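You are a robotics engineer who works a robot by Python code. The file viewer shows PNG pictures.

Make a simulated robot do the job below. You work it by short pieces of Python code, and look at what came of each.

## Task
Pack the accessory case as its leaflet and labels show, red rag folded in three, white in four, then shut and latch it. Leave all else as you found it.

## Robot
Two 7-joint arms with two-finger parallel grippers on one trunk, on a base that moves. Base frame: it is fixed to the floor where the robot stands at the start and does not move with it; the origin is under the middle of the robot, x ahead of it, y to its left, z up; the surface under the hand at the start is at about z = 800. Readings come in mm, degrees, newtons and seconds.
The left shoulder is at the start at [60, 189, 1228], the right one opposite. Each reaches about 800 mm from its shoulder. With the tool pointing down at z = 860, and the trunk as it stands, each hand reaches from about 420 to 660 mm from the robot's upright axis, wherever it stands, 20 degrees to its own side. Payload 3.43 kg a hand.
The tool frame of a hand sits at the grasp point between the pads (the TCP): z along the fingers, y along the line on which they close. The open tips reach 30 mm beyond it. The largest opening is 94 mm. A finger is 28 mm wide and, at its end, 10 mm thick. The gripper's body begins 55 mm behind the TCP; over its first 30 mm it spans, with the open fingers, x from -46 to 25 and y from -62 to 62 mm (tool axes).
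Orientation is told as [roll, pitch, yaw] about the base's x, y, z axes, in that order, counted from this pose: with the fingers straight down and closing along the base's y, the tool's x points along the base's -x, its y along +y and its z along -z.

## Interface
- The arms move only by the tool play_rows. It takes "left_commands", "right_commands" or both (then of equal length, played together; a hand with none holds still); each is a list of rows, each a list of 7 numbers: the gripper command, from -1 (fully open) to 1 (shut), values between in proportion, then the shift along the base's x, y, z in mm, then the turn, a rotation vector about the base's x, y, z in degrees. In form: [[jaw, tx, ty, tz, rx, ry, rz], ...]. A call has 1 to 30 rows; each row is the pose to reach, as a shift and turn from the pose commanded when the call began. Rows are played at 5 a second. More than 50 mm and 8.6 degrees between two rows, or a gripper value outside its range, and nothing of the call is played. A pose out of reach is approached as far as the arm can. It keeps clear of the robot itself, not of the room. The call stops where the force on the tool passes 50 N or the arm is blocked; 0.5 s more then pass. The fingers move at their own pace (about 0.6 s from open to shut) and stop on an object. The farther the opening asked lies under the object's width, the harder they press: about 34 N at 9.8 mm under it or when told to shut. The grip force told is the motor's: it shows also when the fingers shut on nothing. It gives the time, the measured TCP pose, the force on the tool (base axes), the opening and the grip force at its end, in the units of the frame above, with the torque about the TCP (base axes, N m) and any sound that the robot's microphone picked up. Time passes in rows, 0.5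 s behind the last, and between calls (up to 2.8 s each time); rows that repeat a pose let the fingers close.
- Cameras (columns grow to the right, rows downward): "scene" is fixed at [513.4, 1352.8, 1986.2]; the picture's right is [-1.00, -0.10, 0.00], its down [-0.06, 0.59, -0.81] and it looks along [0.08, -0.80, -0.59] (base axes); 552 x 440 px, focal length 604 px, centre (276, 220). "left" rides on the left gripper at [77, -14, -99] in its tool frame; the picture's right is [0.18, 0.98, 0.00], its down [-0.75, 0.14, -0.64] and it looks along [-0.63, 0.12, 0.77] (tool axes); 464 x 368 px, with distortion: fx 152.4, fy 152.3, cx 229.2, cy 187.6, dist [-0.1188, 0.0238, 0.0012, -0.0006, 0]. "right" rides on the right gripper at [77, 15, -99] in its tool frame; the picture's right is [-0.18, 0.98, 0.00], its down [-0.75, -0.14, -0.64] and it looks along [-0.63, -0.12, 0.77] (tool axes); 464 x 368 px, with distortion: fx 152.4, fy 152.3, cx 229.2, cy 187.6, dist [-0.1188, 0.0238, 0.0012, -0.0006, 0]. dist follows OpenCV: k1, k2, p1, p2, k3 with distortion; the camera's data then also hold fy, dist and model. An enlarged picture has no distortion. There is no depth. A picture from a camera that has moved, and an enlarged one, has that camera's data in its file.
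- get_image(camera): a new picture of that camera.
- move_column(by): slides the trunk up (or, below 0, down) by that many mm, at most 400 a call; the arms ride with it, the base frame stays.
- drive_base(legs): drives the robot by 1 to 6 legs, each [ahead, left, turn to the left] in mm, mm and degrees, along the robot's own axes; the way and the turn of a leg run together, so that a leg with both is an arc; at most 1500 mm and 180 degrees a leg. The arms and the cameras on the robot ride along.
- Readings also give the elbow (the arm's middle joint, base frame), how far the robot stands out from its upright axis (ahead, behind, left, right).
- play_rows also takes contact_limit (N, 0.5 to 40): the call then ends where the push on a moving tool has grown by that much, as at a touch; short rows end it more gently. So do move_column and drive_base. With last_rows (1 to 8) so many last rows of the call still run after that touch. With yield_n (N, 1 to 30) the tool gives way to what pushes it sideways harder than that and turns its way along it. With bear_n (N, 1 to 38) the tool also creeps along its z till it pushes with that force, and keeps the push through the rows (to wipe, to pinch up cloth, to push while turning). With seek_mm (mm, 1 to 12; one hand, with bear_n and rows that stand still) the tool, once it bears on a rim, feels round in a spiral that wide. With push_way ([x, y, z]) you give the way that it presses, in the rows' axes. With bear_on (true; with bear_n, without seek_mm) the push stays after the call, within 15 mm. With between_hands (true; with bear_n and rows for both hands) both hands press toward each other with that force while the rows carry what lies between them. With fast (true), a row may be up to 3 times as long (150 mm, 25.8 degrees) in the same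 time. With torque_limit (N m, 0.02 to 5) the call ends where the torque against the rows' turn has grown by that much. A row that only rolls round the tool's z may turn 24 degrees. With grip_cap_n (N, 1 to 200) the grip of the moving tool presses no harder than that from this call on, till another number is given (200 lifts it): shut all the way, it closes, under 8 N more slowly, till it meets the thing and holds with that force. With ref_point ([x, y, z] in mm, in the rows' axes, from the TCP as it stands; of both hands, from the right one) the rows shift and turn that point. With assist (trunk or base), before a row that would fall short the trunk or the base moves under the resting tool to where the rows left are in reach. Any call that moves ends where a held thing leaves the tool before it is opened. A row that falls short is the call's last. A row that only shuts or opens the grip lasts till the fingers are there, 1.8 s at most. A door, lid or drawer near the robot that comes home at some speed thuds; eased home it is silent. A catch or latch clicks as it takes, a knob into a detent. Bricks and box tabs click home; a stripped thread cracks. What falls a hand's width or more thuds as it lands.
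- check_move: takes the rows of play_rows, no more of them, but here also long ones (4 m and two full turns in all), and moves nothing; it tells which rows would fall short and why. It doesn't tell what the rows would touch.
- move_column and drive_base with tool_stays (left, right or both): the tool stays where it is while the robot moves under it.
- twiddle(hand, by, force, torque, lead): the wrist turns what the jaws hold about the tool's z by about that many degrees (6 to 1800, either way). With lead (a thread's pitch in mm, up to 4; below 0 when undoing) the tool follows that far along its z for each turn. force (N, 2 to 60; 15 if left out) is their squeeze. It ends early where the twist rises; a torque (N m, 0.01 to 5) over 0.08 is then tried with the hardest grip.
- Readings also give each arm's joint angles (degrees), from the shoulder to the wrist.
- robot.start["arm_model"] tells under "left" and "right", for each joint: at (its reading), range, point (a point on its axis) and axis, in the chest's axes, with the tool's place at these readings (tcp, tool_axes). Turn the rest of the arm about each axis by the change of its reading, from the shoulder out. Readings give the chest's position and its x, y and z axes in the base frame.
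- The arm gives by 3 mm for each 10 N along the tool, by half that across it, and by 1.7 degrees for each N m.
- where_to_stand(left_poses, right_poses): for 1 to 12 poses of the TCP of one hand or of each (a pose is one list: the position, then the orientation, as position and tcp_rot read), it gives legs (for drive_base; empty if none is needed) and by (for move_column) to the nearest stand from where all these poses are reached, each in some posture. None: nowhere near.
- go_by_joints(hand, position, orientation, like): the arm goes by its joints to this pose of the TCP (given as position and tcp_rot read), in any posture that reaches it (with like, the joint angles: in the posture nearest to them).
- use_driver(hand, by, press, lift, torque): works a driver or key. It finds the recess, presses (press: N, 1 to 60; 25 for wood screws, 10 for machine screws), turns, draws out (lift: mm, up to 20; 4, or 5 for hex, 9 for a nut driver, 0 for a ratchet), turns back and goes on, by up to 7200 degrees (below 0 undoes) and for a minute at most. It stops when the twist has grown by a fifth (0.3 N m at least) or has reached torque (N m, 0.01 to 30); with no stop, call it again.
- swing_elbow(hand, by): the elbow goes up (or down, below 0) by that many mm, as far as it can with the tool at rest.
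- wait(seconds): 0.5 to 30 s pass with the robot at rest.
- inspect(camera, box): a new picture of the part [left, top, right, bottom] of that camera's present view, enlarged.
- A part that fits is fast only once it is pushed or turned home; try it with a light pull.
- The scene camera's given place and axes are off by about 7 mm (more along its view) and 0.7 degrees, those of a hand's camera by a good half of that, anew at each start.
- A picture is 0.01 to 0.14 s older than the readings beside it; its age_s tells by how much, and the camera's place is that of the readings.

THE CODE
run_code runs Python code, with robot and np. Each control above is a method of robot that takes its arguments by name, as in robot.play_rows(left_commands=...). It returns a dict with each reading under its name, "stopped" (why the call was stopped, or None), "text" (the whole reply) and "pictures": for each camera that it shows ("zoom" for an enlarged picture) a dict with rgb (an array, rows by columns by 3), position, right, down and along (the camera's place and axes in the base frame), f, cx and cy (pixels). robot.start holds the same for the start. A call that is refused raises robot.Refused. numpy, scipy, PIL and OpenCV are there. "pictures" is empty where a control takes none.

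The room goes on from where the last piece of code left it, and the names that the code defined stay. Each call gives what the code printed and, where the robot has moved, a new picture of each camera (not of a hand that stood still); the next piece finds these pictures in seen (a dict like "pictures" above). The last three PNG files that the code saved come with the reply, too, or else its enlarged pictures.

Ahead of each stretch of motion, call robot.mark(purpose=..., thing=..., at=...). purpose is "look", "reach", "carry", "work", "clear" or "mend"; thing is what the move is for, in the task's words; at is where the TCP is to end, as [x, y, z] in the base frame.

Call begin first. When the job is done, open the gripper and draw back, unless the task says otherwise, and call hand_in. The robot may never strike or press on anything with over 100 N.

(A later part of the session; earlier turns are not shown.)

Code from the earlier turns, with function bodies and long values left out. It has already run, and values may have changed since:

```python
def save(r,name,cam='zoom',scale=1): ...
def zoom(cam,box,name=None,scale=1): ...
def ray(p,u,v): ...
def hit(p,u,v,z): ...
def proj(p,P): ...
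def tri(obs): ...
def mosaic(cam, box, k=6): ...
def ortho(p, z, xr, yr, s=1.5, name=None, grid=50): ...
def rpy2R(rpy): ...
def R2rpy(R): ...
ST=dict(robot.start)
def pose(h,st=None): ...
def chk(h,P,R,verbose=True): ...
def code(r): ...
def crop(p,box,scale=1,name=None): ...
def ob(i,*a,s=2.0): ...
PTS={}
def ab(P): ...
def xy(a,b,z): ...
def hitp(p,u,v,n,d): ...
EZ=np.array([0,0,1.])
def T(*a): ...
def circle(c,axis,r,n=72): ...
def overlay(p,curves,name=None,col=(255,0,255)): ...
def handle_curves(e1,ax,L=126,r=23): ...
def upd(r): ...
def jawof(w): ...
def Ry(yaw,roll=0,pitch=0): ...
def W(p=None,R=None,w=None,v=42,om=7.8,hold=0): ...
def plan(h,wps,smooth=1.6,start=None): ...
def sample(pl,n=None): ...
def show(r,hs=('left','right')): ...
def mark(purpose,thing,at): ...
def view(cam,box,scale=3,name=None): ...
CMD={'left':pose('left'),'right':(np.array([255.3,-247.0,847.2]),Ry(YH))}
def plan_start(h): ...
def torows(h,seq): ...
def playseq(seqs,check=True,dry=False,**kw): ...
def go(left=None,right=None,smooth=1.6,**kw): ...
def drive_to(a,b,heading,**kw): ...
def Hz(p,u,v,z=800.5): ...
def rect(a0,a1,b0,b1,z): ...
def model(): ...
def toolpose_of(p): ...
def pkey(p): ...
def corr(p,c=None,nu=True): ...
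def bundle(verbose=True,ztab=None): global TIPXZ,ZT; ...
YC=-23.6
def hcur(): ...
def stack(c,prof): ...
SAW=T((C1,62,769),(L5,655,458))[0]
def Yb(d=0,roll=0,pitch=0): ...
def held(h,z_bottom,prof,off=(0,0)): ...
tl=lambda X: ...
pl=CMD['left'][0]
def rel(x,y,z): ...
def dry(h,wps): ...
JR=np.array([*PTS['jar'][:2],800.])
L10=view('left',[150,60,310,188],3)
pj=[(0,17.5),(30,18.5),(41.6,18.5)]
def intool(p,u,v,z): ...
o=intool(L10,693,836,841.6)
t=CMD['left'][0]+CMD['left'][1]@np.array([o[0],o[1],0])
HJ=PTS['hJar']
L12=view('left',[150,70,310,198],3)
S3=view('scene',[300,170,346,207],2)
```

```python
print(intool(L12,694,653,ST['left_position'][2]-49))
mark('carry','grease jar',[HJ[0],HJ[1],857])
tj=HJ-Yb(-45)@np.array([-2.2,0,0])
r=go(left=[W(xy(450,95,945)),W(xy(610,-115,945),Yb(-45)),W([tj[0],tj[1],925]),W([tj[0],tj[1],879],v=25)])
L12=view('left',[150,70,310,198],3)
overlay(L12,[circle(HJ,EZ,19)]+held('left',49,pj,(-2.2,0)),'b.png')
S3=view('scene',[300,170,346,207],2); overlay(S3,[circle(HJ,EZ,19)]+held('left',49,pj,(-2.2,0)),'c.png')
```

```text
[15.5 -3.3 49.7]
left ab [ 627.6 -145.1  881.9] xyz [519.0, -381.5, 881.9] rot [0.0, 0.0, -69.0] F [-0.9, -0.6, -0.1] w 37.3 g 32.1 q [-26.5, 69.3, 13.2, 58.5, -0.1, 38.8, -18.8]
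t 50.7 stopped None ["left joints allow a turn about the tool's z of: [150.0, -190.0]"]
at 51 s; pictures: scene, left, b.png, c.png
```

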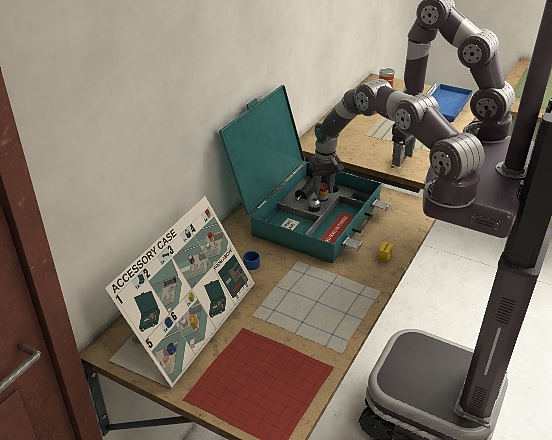

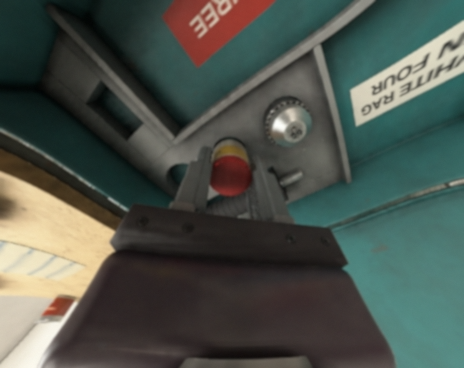

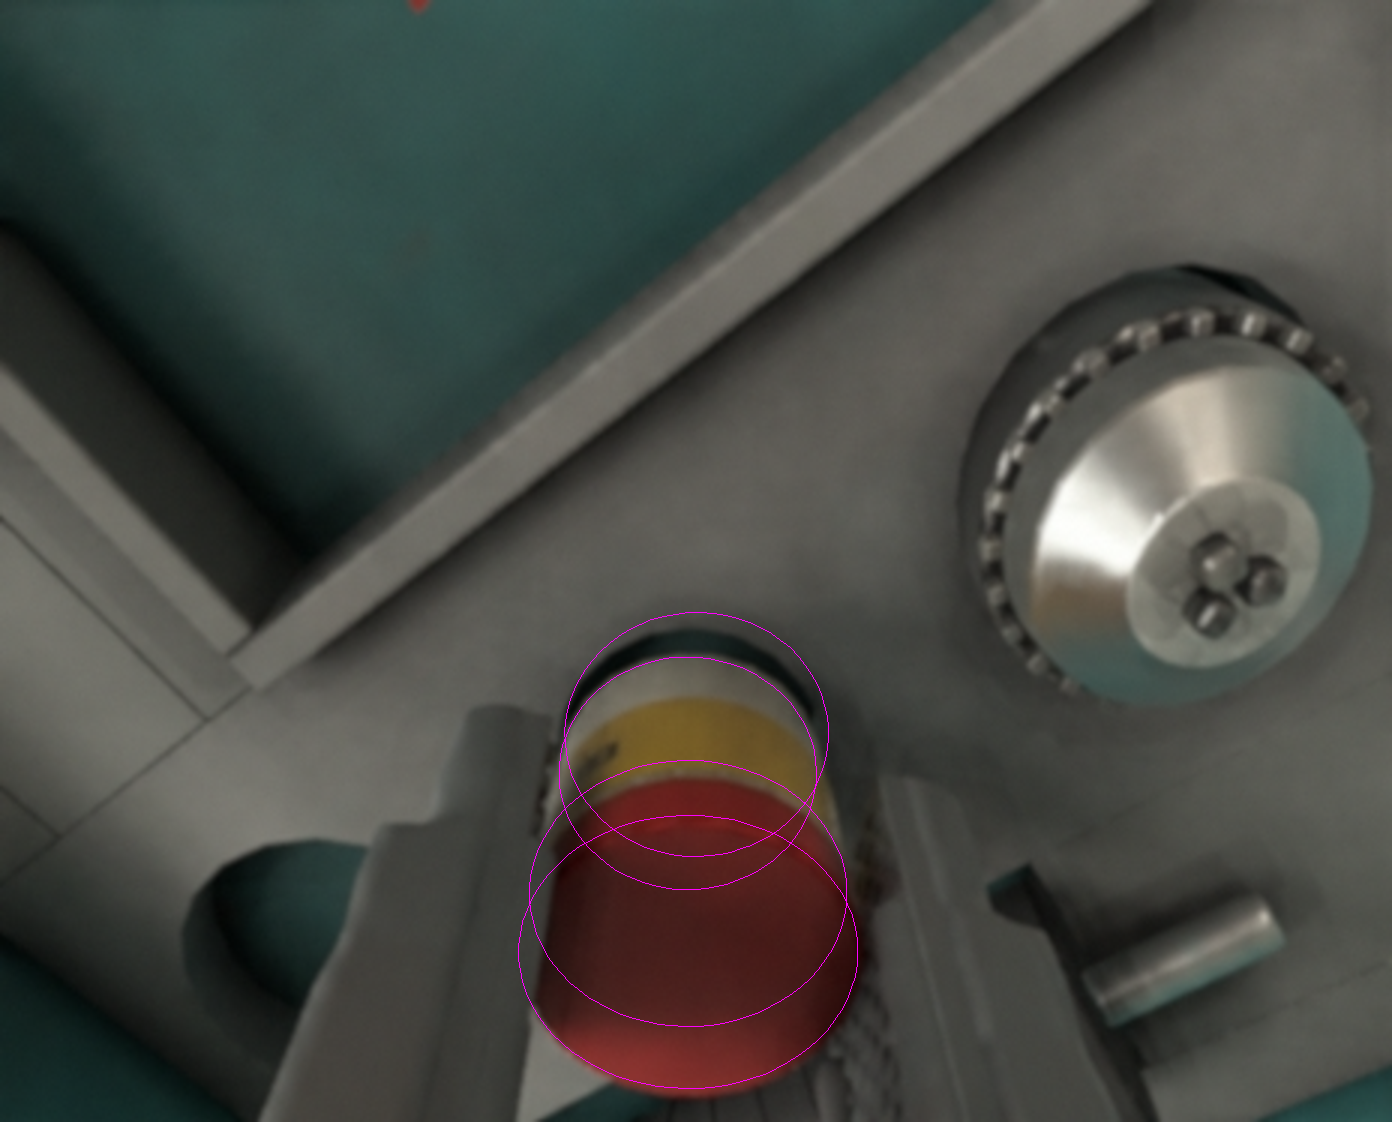

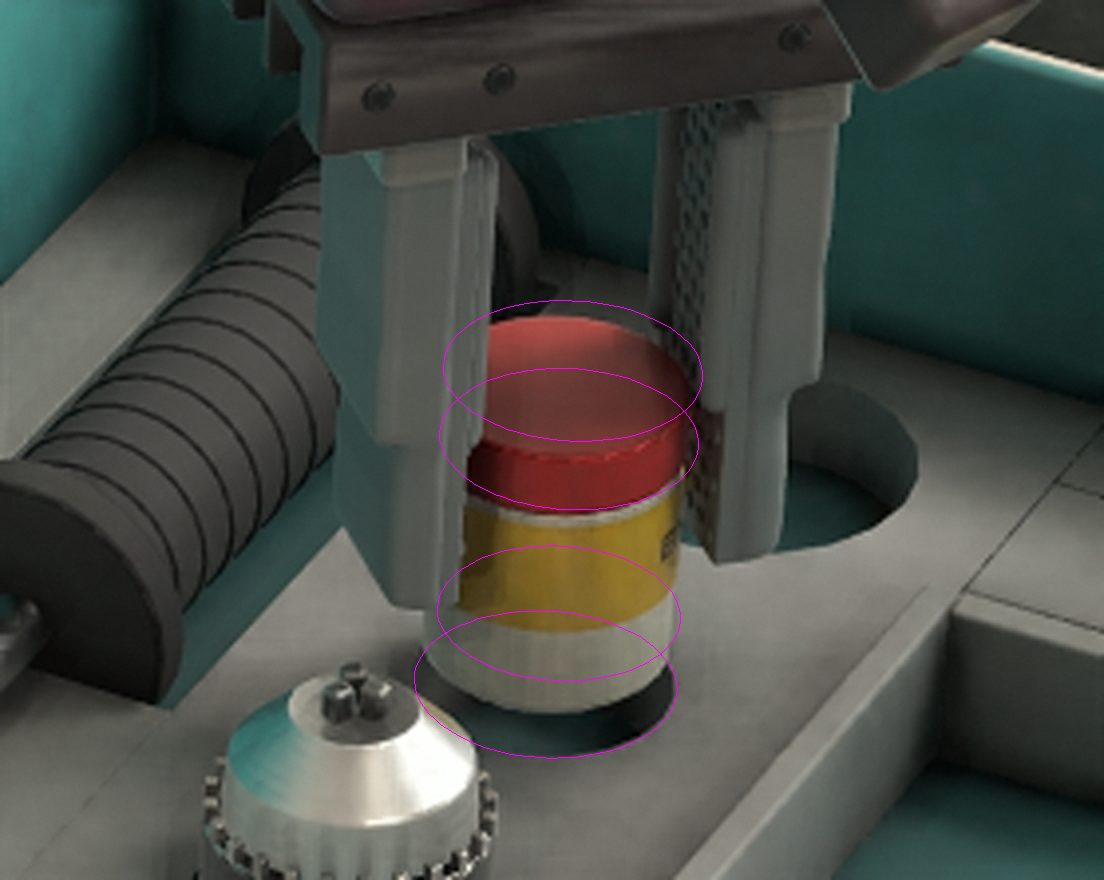

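```python
t=CMD['left'][0]+CMD['left'][1]@np.array([-0.8,0.2,0])
r=go(left=[W([t[0],t[1],875],v=5),W([t[0],t[1],861],v=5),W([t[0],t[1],850],v=3)],smooth=0.6,contact_limit=6)
S4=view('scene',[295,172,345,212],2,'a.png')
```

```text
left ab [ 628.5 -144.9  858.1] xyz [519.9, -381.7, 858.1] rot [0.0, 0.0, -69.0] F [0.9, 0.9, 0.2] w 37.3 g 32.2 q [-26.4, 73.8, 12.6, 55.0, -0.1, 38.5, -18.8]
t 52.8 stopped stopped in row 8 (left hand): the force on the tool changed by as much as was asked; the commanded pose now lies on the row's line, as far along as the tool got ["left joints allow a turn about the tool's z of: [150.0, -190.0]", "stopped in row 8 (left hand): the force on the tool changed by as much as was asked; the commanded pose now lies on the row's line, as far along as the tool got"]
at 53 s; pictures: scene, left, a.png
```

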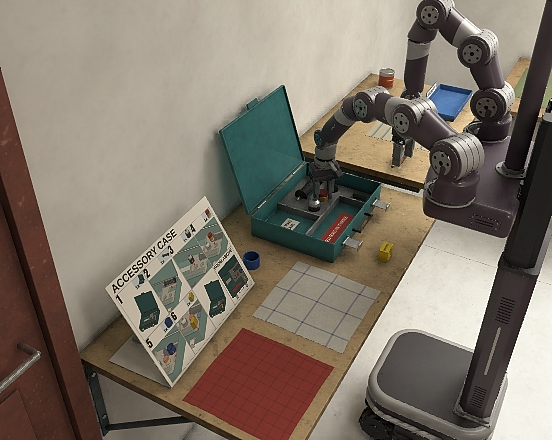

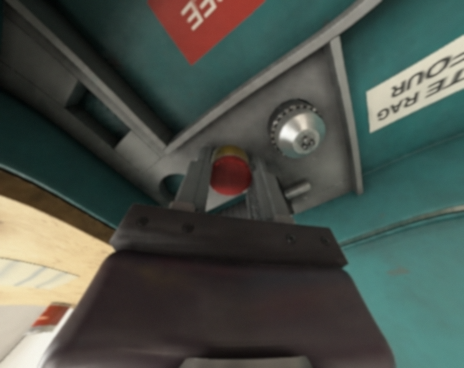

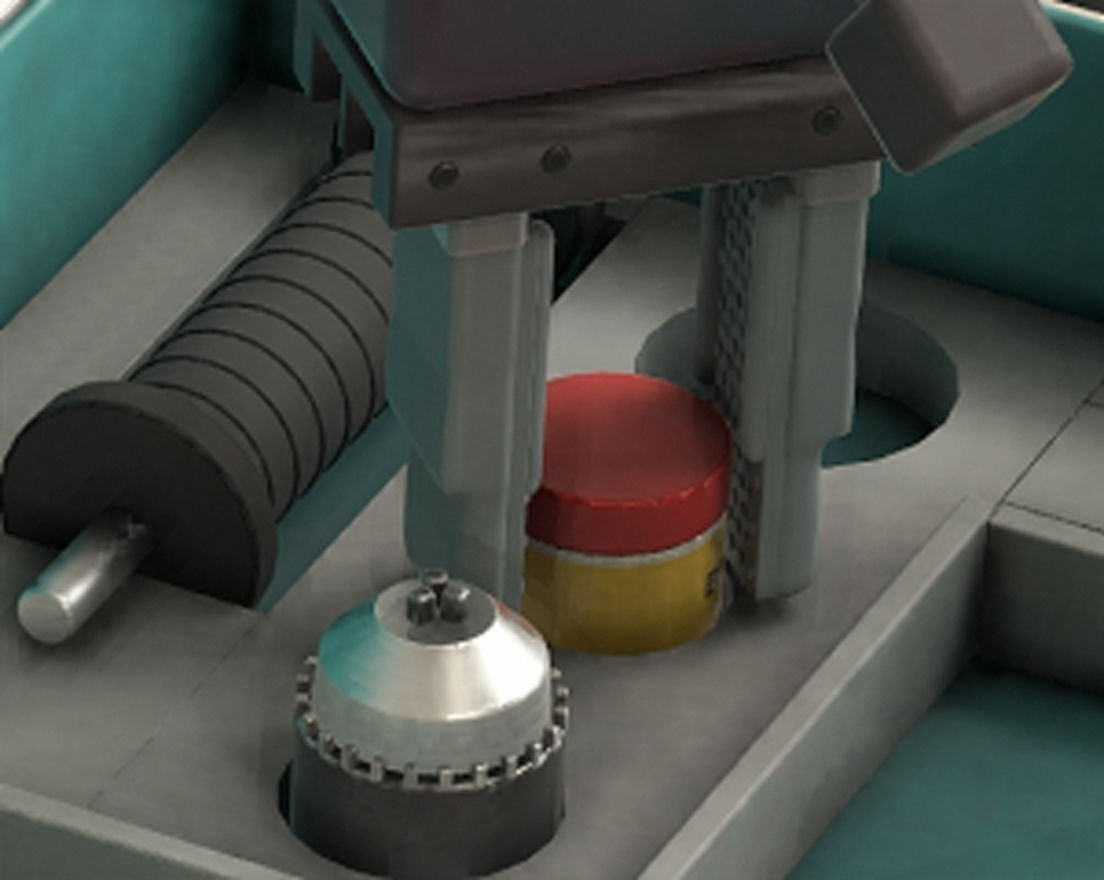

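```python
pl=CMD['left'][0]
BX=np.mean([PTS[i] for i in('yLB','yLF','yRB','yRF')],0)
d=PTS['yLB']+PTS['yLF']-PTS['yRB']-PTS['yRF']; YBX=np.degrees(np.arctan2(d[1],d[0]))-90; print(ab(BX),YBX)
wl=[W([pl[0],pl[1],930],v=30),W(xy(650,200,940),Yb(0),70),W([SAW[0],SAW[1],915]),W([SAW[0],SAW[1],888],v=25)]
wr=[W(hold=3),W(xy(415,-120,945),Ry(YBX),72),W(xy(360,10,905)),W([BX[0],BX[1],888],v=25)]
mark('clear','grease jar',[pl[0],pl[1],930])
r=go(left=[W(w=46)],smooth=0.3)
mark('reach','hole saw',[SAW[0],SAW[1],851])
r=go(left=wl,right=wr)
L13=view('left',[150,60,310,188],3); overlay(L13,stack([SAW[0],SAW[1],798.7],[(0,24.7),(33.8,24.7)]),'a.png')
R12=view('right',[150,60,310,188],3); overlay(R12,[np.array([PTS[i] for i in('yLB','yLF','yRF','yRB','yLB')])],'b.png')
```

```text
[337.8  21.9 837.7] -20.291177195087883
left ab [ 628.  -146.2  857.3] xyz [519.0, -382.7, 857.3] rot [0.0, 0.1, -69.0] F [0.5, 0.7, 0.1] w 45.9 g 0.1 q [-26.4, 73.7, 12.7, 55.1, -0.1, 38.4, -18.8]
t 53.6 stopped None ["left joints allow a turn about the tool's z of: [150.0, -190.0]"]
left ab [677.3 252.3 888.3] xyz [721.9, -36.2, 888.3] rot [0.0, -0.2, -23.4] F [0.5, -0.1, -0.4] w 69.4 g 0.2 q [18.5, 73.1, 8.9, 53.6, 0.0, 44.0, -18.2]
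right ab [338.7  22.3 887.8] xyz [319.9, -113.5, 887.8] rot [-0.1, 0.1, -20.2] F [0.1, 1.0, 0.0] w 71.2 g 0.0 q [-62.4, 48.2, 22.1, 101.1, -0.3, 8.7, 59.1]
t 57.8 stopped None ["left joints allow a turn about the tool's z of: [150.0, -190.0]", "right joints allow a turn about the tool's z of: [110.0, -230.0]"]
at 58 s; pictures: scene, right, left, a.png, b.png
```

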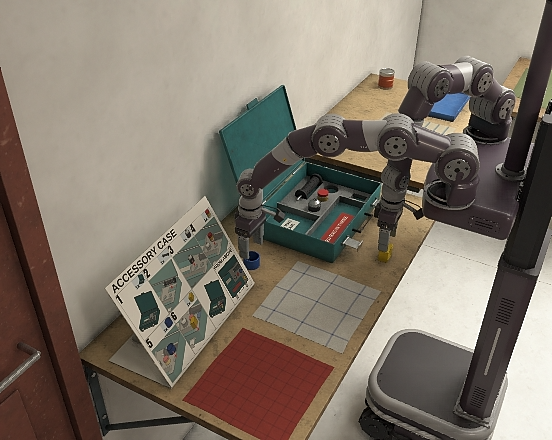

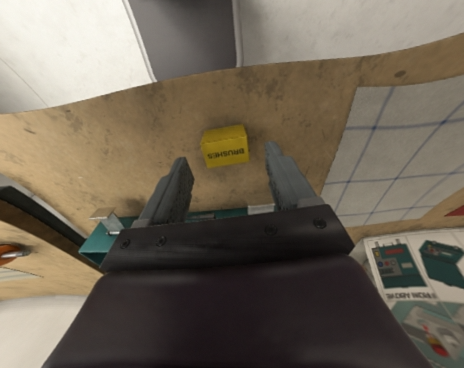

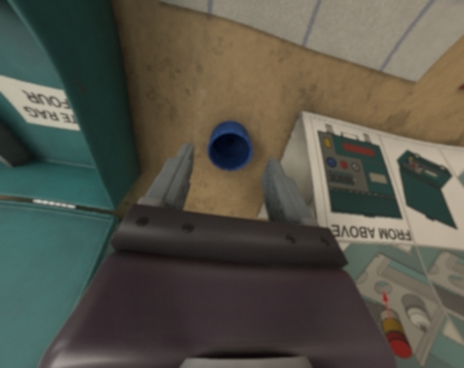

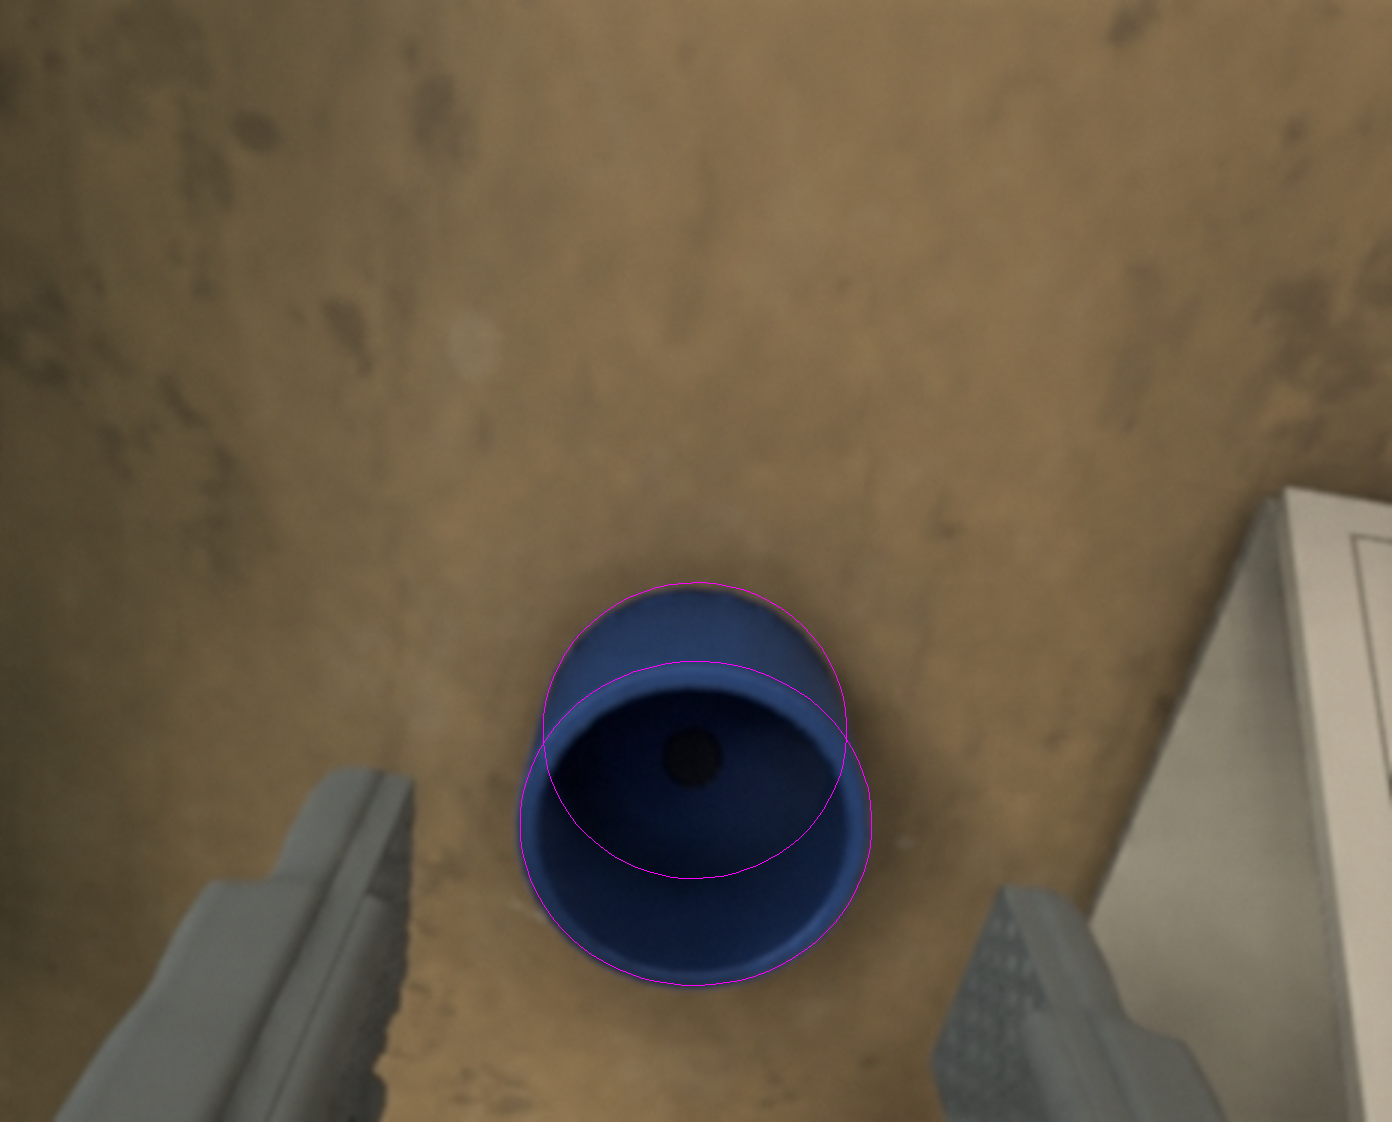

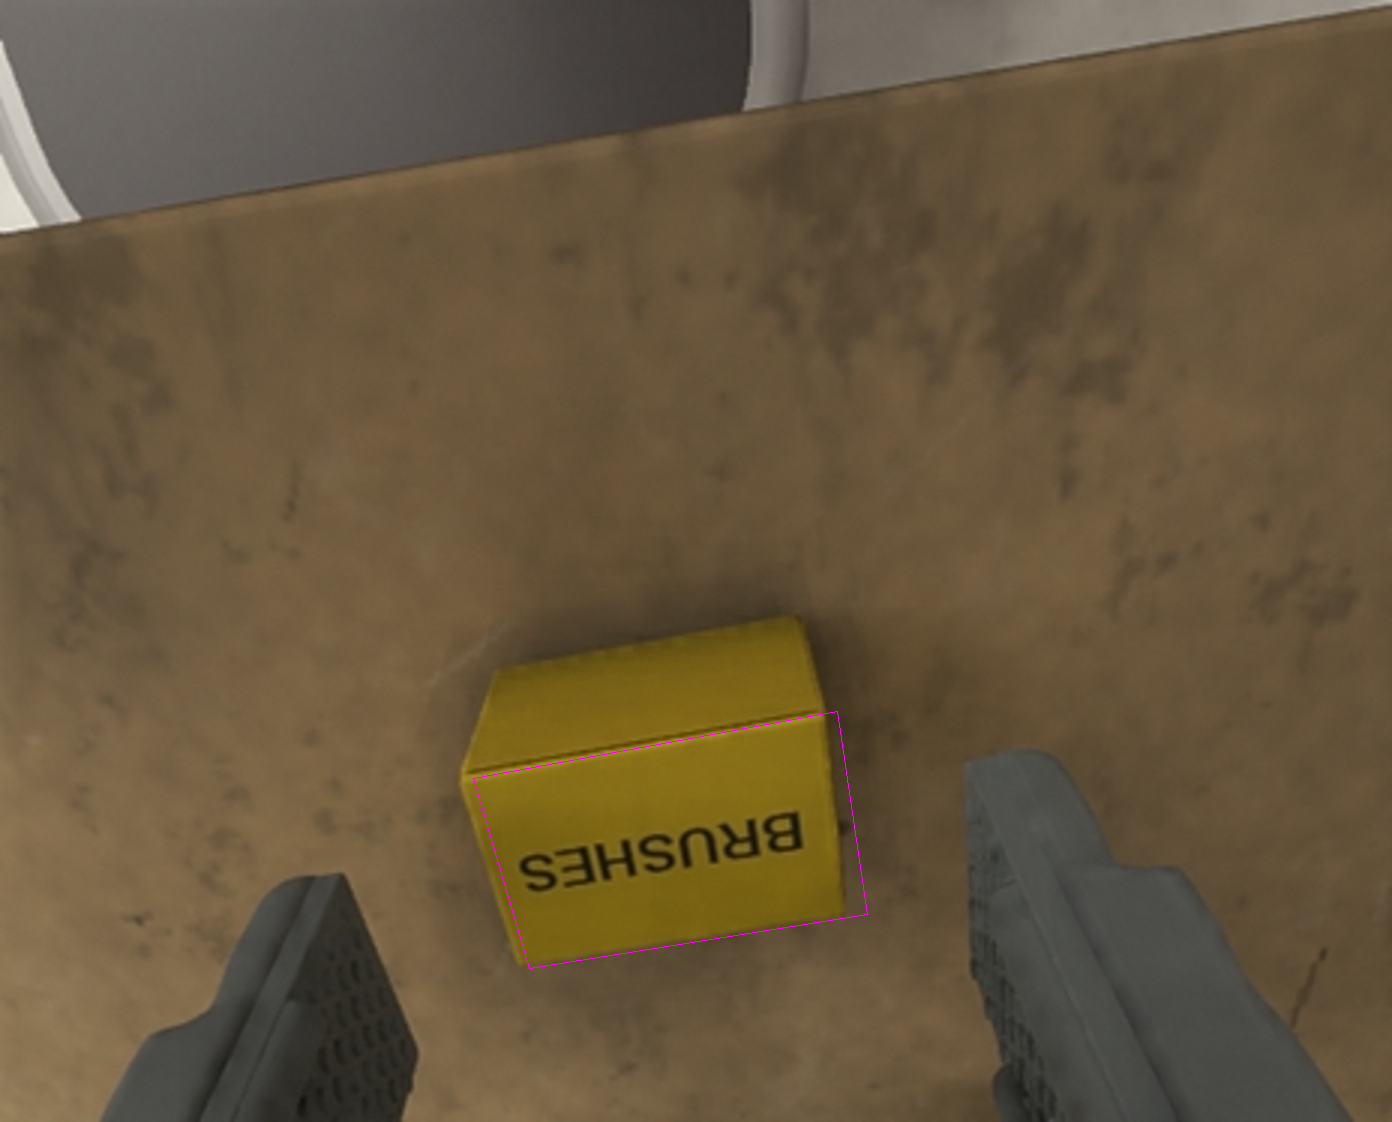

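```python
cs=[intool(R12,u,v,837.7) for u,v in[(461,777),(823,714),(845,913),(520,963)]]; print(np.array(cs)); o=np.mean(cs,0)
tr_=CMD['right'][0]+CMD['right'][1]@np.array([o[0],o[1],0])
o2=np.mean([intool(L13,u,v,832.5) for u,v in[(694,665),(694,988)]],0); print(o,o2)
tl_=CMD['left'][0]+CMD['left'][1]@np.array([o2[0],o2[1],0])
mark('reach','hole saw and brush box',[tl_[0],tl_[1],851])
r=go(left=[W([tl_[0],tl_[1],851],w=64,v=22)],right=[W([tr_[0],tr_[1],849.5],w=64,v=22)])
r=go(left=[W(w=20)],right=[W(w=41,hold=1)],smooth=0.4)
zs=ST['left_position'][2];zb=ST['right_position'][2]
assert 44<ST['left_gripper_width']<53 and 43<ST['right_gripper_width']<51 and ST['right_finger_force']>8
HS=PTS['hSaw']
wl=[W([tl_[0],tl_[1],900],v=30),W(xy(640,215,948)),W(xy(610,-150,945),Yb(-70)),W([HS[0],HS[1],925],v=35),W([HS[0],HS[1],881],v=25)]
wr=[W([tr_[0],tr_[1],885],v=30),W(xy(375,-60,935)),W(xy(400,-330,950),Yb(60)),W(hold=3)]
mark('carry','hole saw',[HS[0],HS[1],859])
r=go(left=wl,right=wr)
ps=[(0,24.7),(33.8,24.7)]
L14=view('left',[150,70,310,198],3)
overlay(L14,[circle(HS,EZ,26.2)]+held('left',52.3,ps),'b.png')
S3=view('scene',[305,166,351,203],2); overlay(S3,[circle(HS,EZ,26.2)]+held('left',52.3,ps),'c.png')
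```

```text
[[ 14.1 -24.4  49.7]
 [ 13.5  22.2  49.7]
 [-15.1  22.1  49.5]
 [-14.5 -24.7  49.6]]
[-0.5 -1.2 49.6] [-1.3  0.1 55.7]
left ab [680.7 250.3 850.3] xyz [724.2, -39.4, 850.3] rot [-0.1, -0.1, -23.4] F [-0.4, 0.6, -0.3] w 64.3 g 0.1 q [18.4, 80.7, 7.4, 47.4, 0.1, 44.3, -18.1]
right ab [338.1  19.9 848.8] xyz [318.4, -115.5, 848.8] rot [-0.4, 0.0, -20.3] F [1.0, -1.0, -0.1] w 64.5 g 0.0 q [-62.3, 54.4, 23.4, 96.6, -2.1, 5.8, 60.8]
t 59.4 stopped None ["left joints allow a turn about the tool's z of: [150.0, -190.0]", "right joints allow a turn about the tool's z of: [110.0, -230.0]"]
left ab [680.5 250.3 850.5] xyz [724.0, -39.3, 850.5] rot [-0.2, -0.2, -23.5] F [0.5, -0.2, 0.0] w 49.5 g 33.8 q [18.4, 80.6, 7.5, 47.5, 0.2, 44.2, -18.2]
right ab [338.2  20.4 848.6] xyz [318.7, -115.0, 848.6] rot [-0.5, 0.2, -20.1] F [1.4, 0.1, -0.9] w 46.4 g 18.9 q [-62.3, 54.6, 23.2, 96.4, -1.4, 6.2, 60.1]
t 61.0 stopped None ["left joints allow a turn about the tool's z of: [150.0, -190.0]", "right joints allow a turn about the tool's z of: [110.0, -230.0]"]
Traceback (most recent call last):
  File "code36", line 15, in <module>
    r=go(left=wl,right=wr)
  File "code15", line 28, in go
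    return playseq({h:sample(p,n) for h,p in pls.items()},**kw)
  File "code15", line 15, in playseq
    if 'every row is in reach' not in c['text']: raise RuntimeError(c['text'])
                                                 ^^^^^^^^^^^^^^^^^^^^^^^^^^^^^
RuntimeError: right hand would fall short: row 5, 6, 7, 8, 9, 10, 11 (row 5: the arm would meet the robot's body; short by 4.0 mm and 0.0 degrees; another posture of the arm reaches the last pose; with assist the robot looks for a place from which the rows are in reach)
at 61 s; pictures: scene, right, left
```

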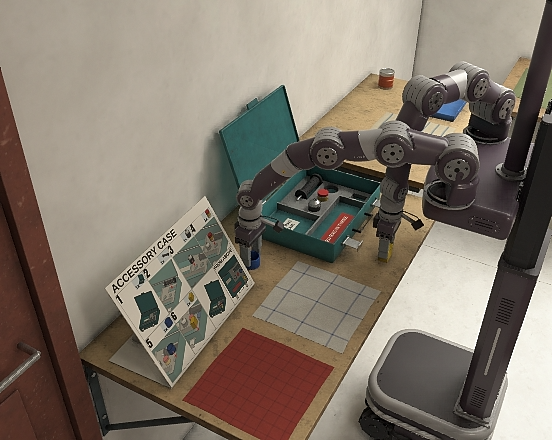

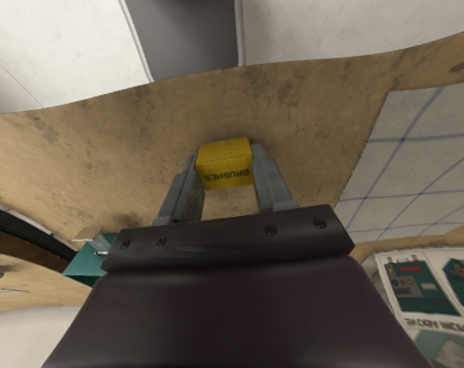

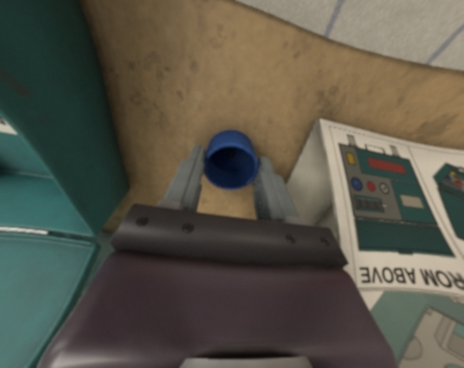

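```python
wr=[W([tr_[0]+3,tr_[1]-1,882],v=30),W(xy(378,8,915)),W(xy(425,-100,940),Yb(5)),W(xy(440,-330,950),Yb(80)),W(hold=2)]
mark('carry','hole saw',[HS[0],HS[1],859])
r=go(left=wl,right=wr)
ps=[(0,24.7),(33.8,24.7)]
L14=view('left',[150,70,310,198],3)
overlay(L14,[circle(HS,EZ,26.2)]+held('left',52.3,ps),'b.png')
S3=view('scene',[305,166,351,203],2); overlay(S3,[circle(HS,EZ,26.2)]+held('left',52.3,ps),'c.png')
```

```text
left ab [ 630.7 -217.6  880.4] xyz [493.2, -449.3, 880.4] rot [0.1, 0.1, -93.4] F [1.1, 0.1, -0.5] w 49.5 g 33.8 q [-33.1, 79.9, 6.2, 43.8, -0.2, 50.1, -36.5]
right ab [ 439.2 -329.8  950.5] xyz [272.9, -476.6, 950.5] rot [0.0, 0.1, 56.5] F [0.1, 0.3, 0.7] w 46.4 g 19.0 q [7.4, 32.4, 22.4, 124.9, -44.8, 0.2, -42.9]
t 66.0 stopped None ["left joints allow a turn about the tool's z of: [130.0, -210.0]", "right joints allow a turn about the tool's z of: [360.0, -240.0]"]
at 66 s; pictures: scene, right, left, b.png, c.png
```

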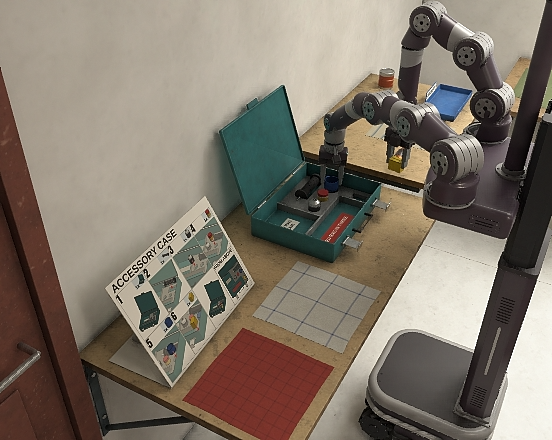

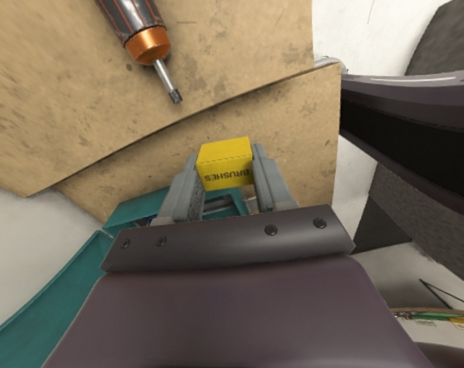

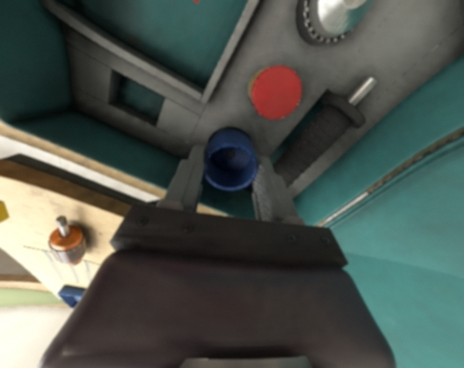

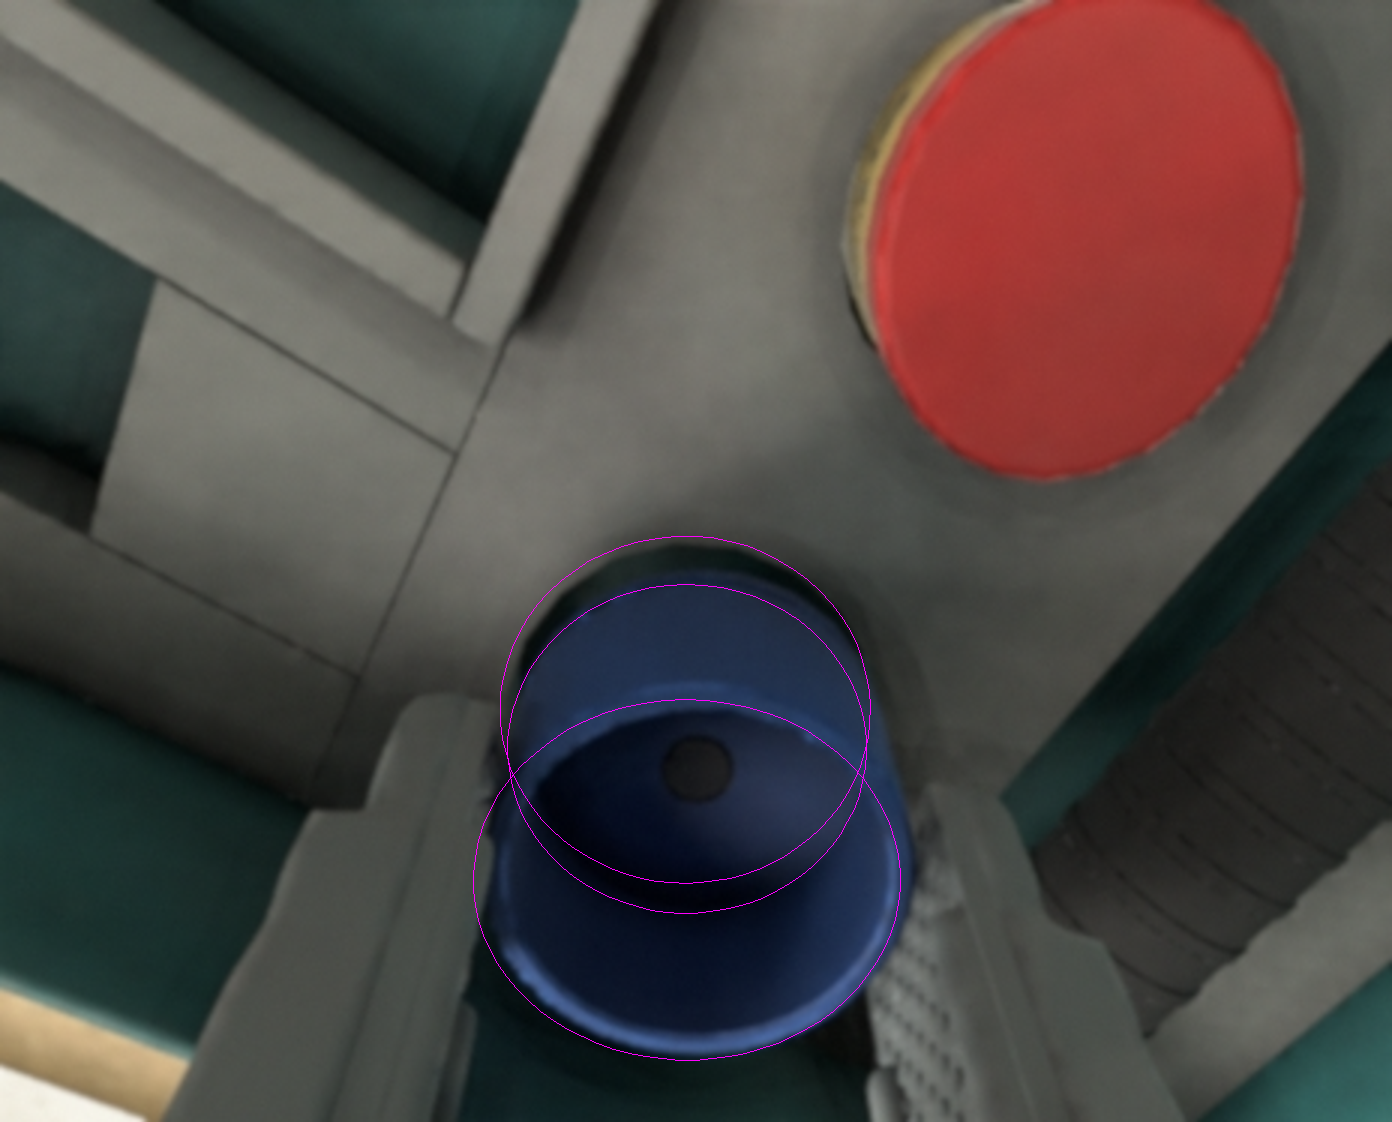

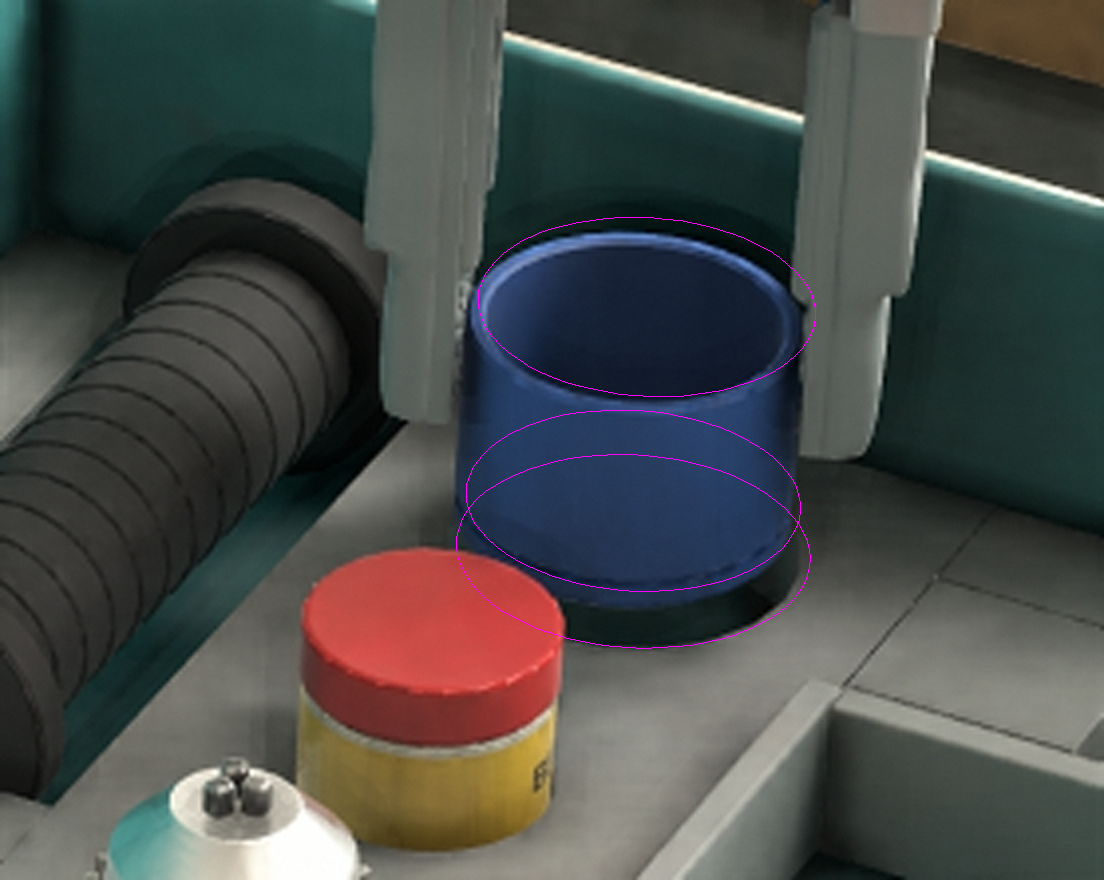

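```python
print(intool(L14,686,543,821),intool(L14,697,568,880.7-52))
t=CMD['left'][0]+CMD['left'][1]@np.array([-1.0,-1.0,0])
r=go(left=[W([t[0],t[1],877],v=5),W([t[0],t[1],862],v=5),W([t[0],t[1],852],v=3)],smooth=0.6,contact_limit=6)
S4=view('scene',[305,168,351,205],2,'a.png')
```

```text
[25.1 -6.1 60.6] [24.9 -4.7 52.9]
left ab [ 630.6 -217.3  858.1] xyz [493.2, -449.0, 858.1] rot [0.1, 0.1, -93.4] F [0.7, -1.0, 0.3] w 49.5 g 33.5 q [-33.1, 84.3, 5.3, 40.3, -0.2, 49.9, -36.4]
t 68.2 stopped stopped in row 8 (left hand): the force on the tool changed by as much as was asked; the commanded pose now lies on the row's line, as far along as the tool got ["left joints allow a turn about the tool's z of: [130.0, -210.0]", "stopped in row 8 (left hand): the force on the tool changed by as much as was asked; the commanded pose now lies on the row's line, as far along as the tool got"]
at 68 s; pictures: scene, left, a.png
```

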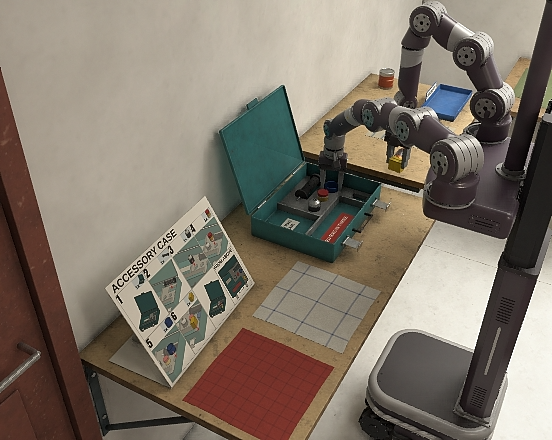

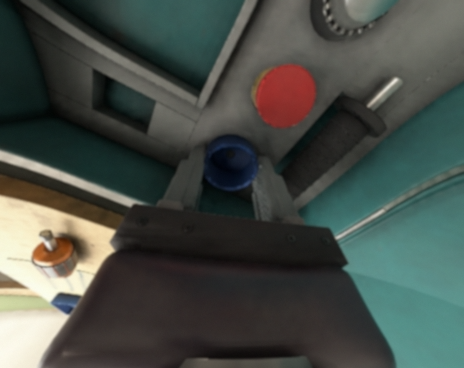

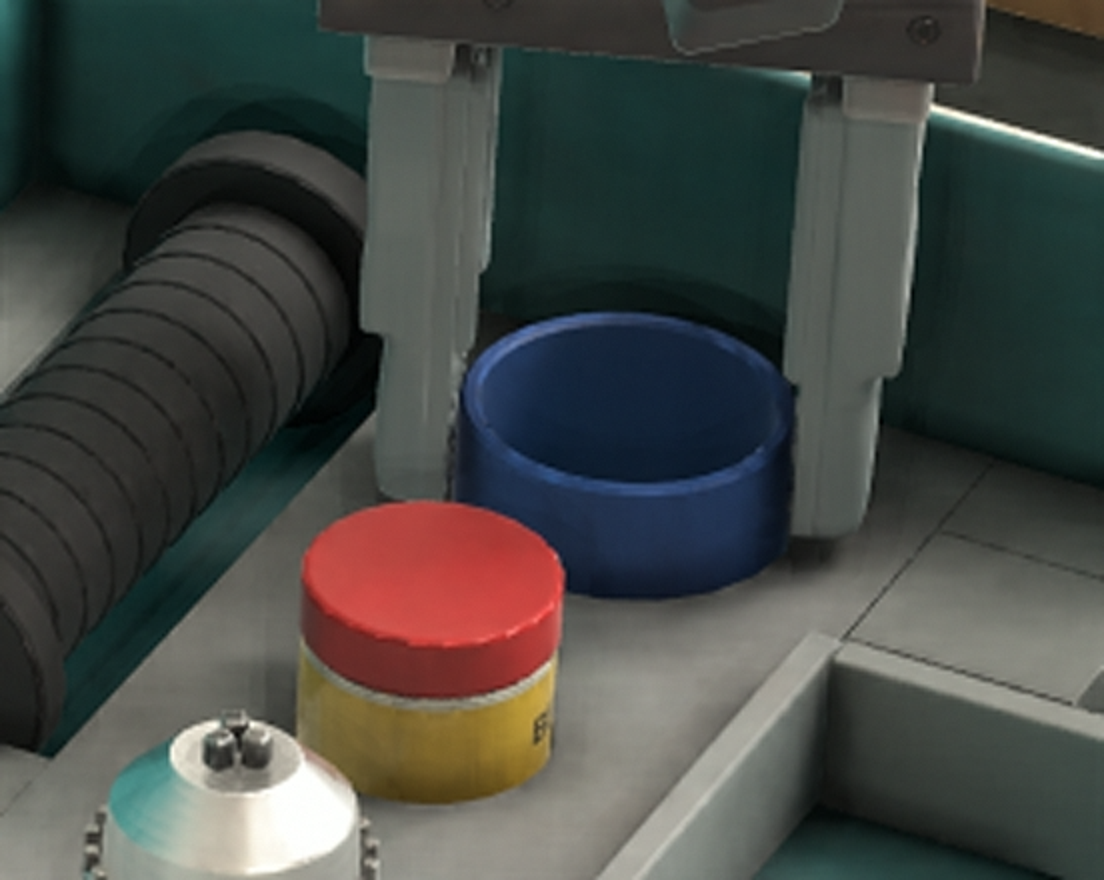

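```python
pl=CMD['left'][0]
BP=np.mean([PTS[i] for i in('bFL','bFR','bBR','bBL')],0)
mark('clear','hole saw',[pl[0],pl[1],930])
r=go(left=[W(w=57)],smooth=0.3)
mark('carry','brush box',[BP[0],BP[1],857])
wl=[W([pl[0],pl[1],932],v=30),W(xy(560,20,960)),W(xy(440,60,960),Yb(-90),40),W(hold=3)]
wr=[W(hold=6),W([BP[0],BP[1],945],Yb(90)),W([BP[0],BP[1],881],v=22)]
r=go(left=wl,right=wr)
def boxc(h,zb=50,off=(0,0)):
    p,R=pose(h); return [p+np.array([[x+off[0],y+off[1],z] for x,y in[(14.3,23.5),(14.3,-23.5),(-14.3,-23.5),(-14.3,23.5),(14.3,23.5)]])@R.T for z in(zb,zb-39)]
R13=view('right',[150,70,310,198],3); overlay(R13,model()+boxc('right'),'a.png')
S3=view('scene',[340,175,390,215],2); overlay(S3,model()+boxc('right'),'b.png')
```

```text
left ab [ 630.3 -217.1  857.6] xyz [493.0, -448.7, 857.6] rot [0.0, 0.2, -93.4] F [-0.1, 0.1, 0.2] w 56.7 g 0.0 q [-33.2, 84.4, 5.3, 40.3, -0.2, 50.0, -36.4]
t 69.1 stopped None ["left joints allow a turn about the tool's z of: [130.0, -210.0]"]
left ab [442.3  62.  959.2] xyz [430.8, -118.0, 959.2] rot [0.0, -0.3, -113.9] F [-0.3, 0.7, 0.4] w 40.0 g 0.1 q [-4.7, 19.6, 39.7, 115.7, 1.8, 4.7, -87.1]
right ab [ 527.  -214.4  882. ] xyz [399.2, -405.4, 882.0] rot [-0.2, 0.1, 66.5] F [-0.1, -0.4, -0.5] w 46.4 g 19.4 q [-12.8, 66.9, -10.8, 117.5, -1.8, 6.0, -75.9]
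t 74.1 stopped None ["left joints allow a turn about the tool's z of: [80.0, -360.0]", "right joints allow a turn about the tool's z of: [250.0, -100.0]"]
at 74 s; pictures: scene, right, left, a.png, b.png
```

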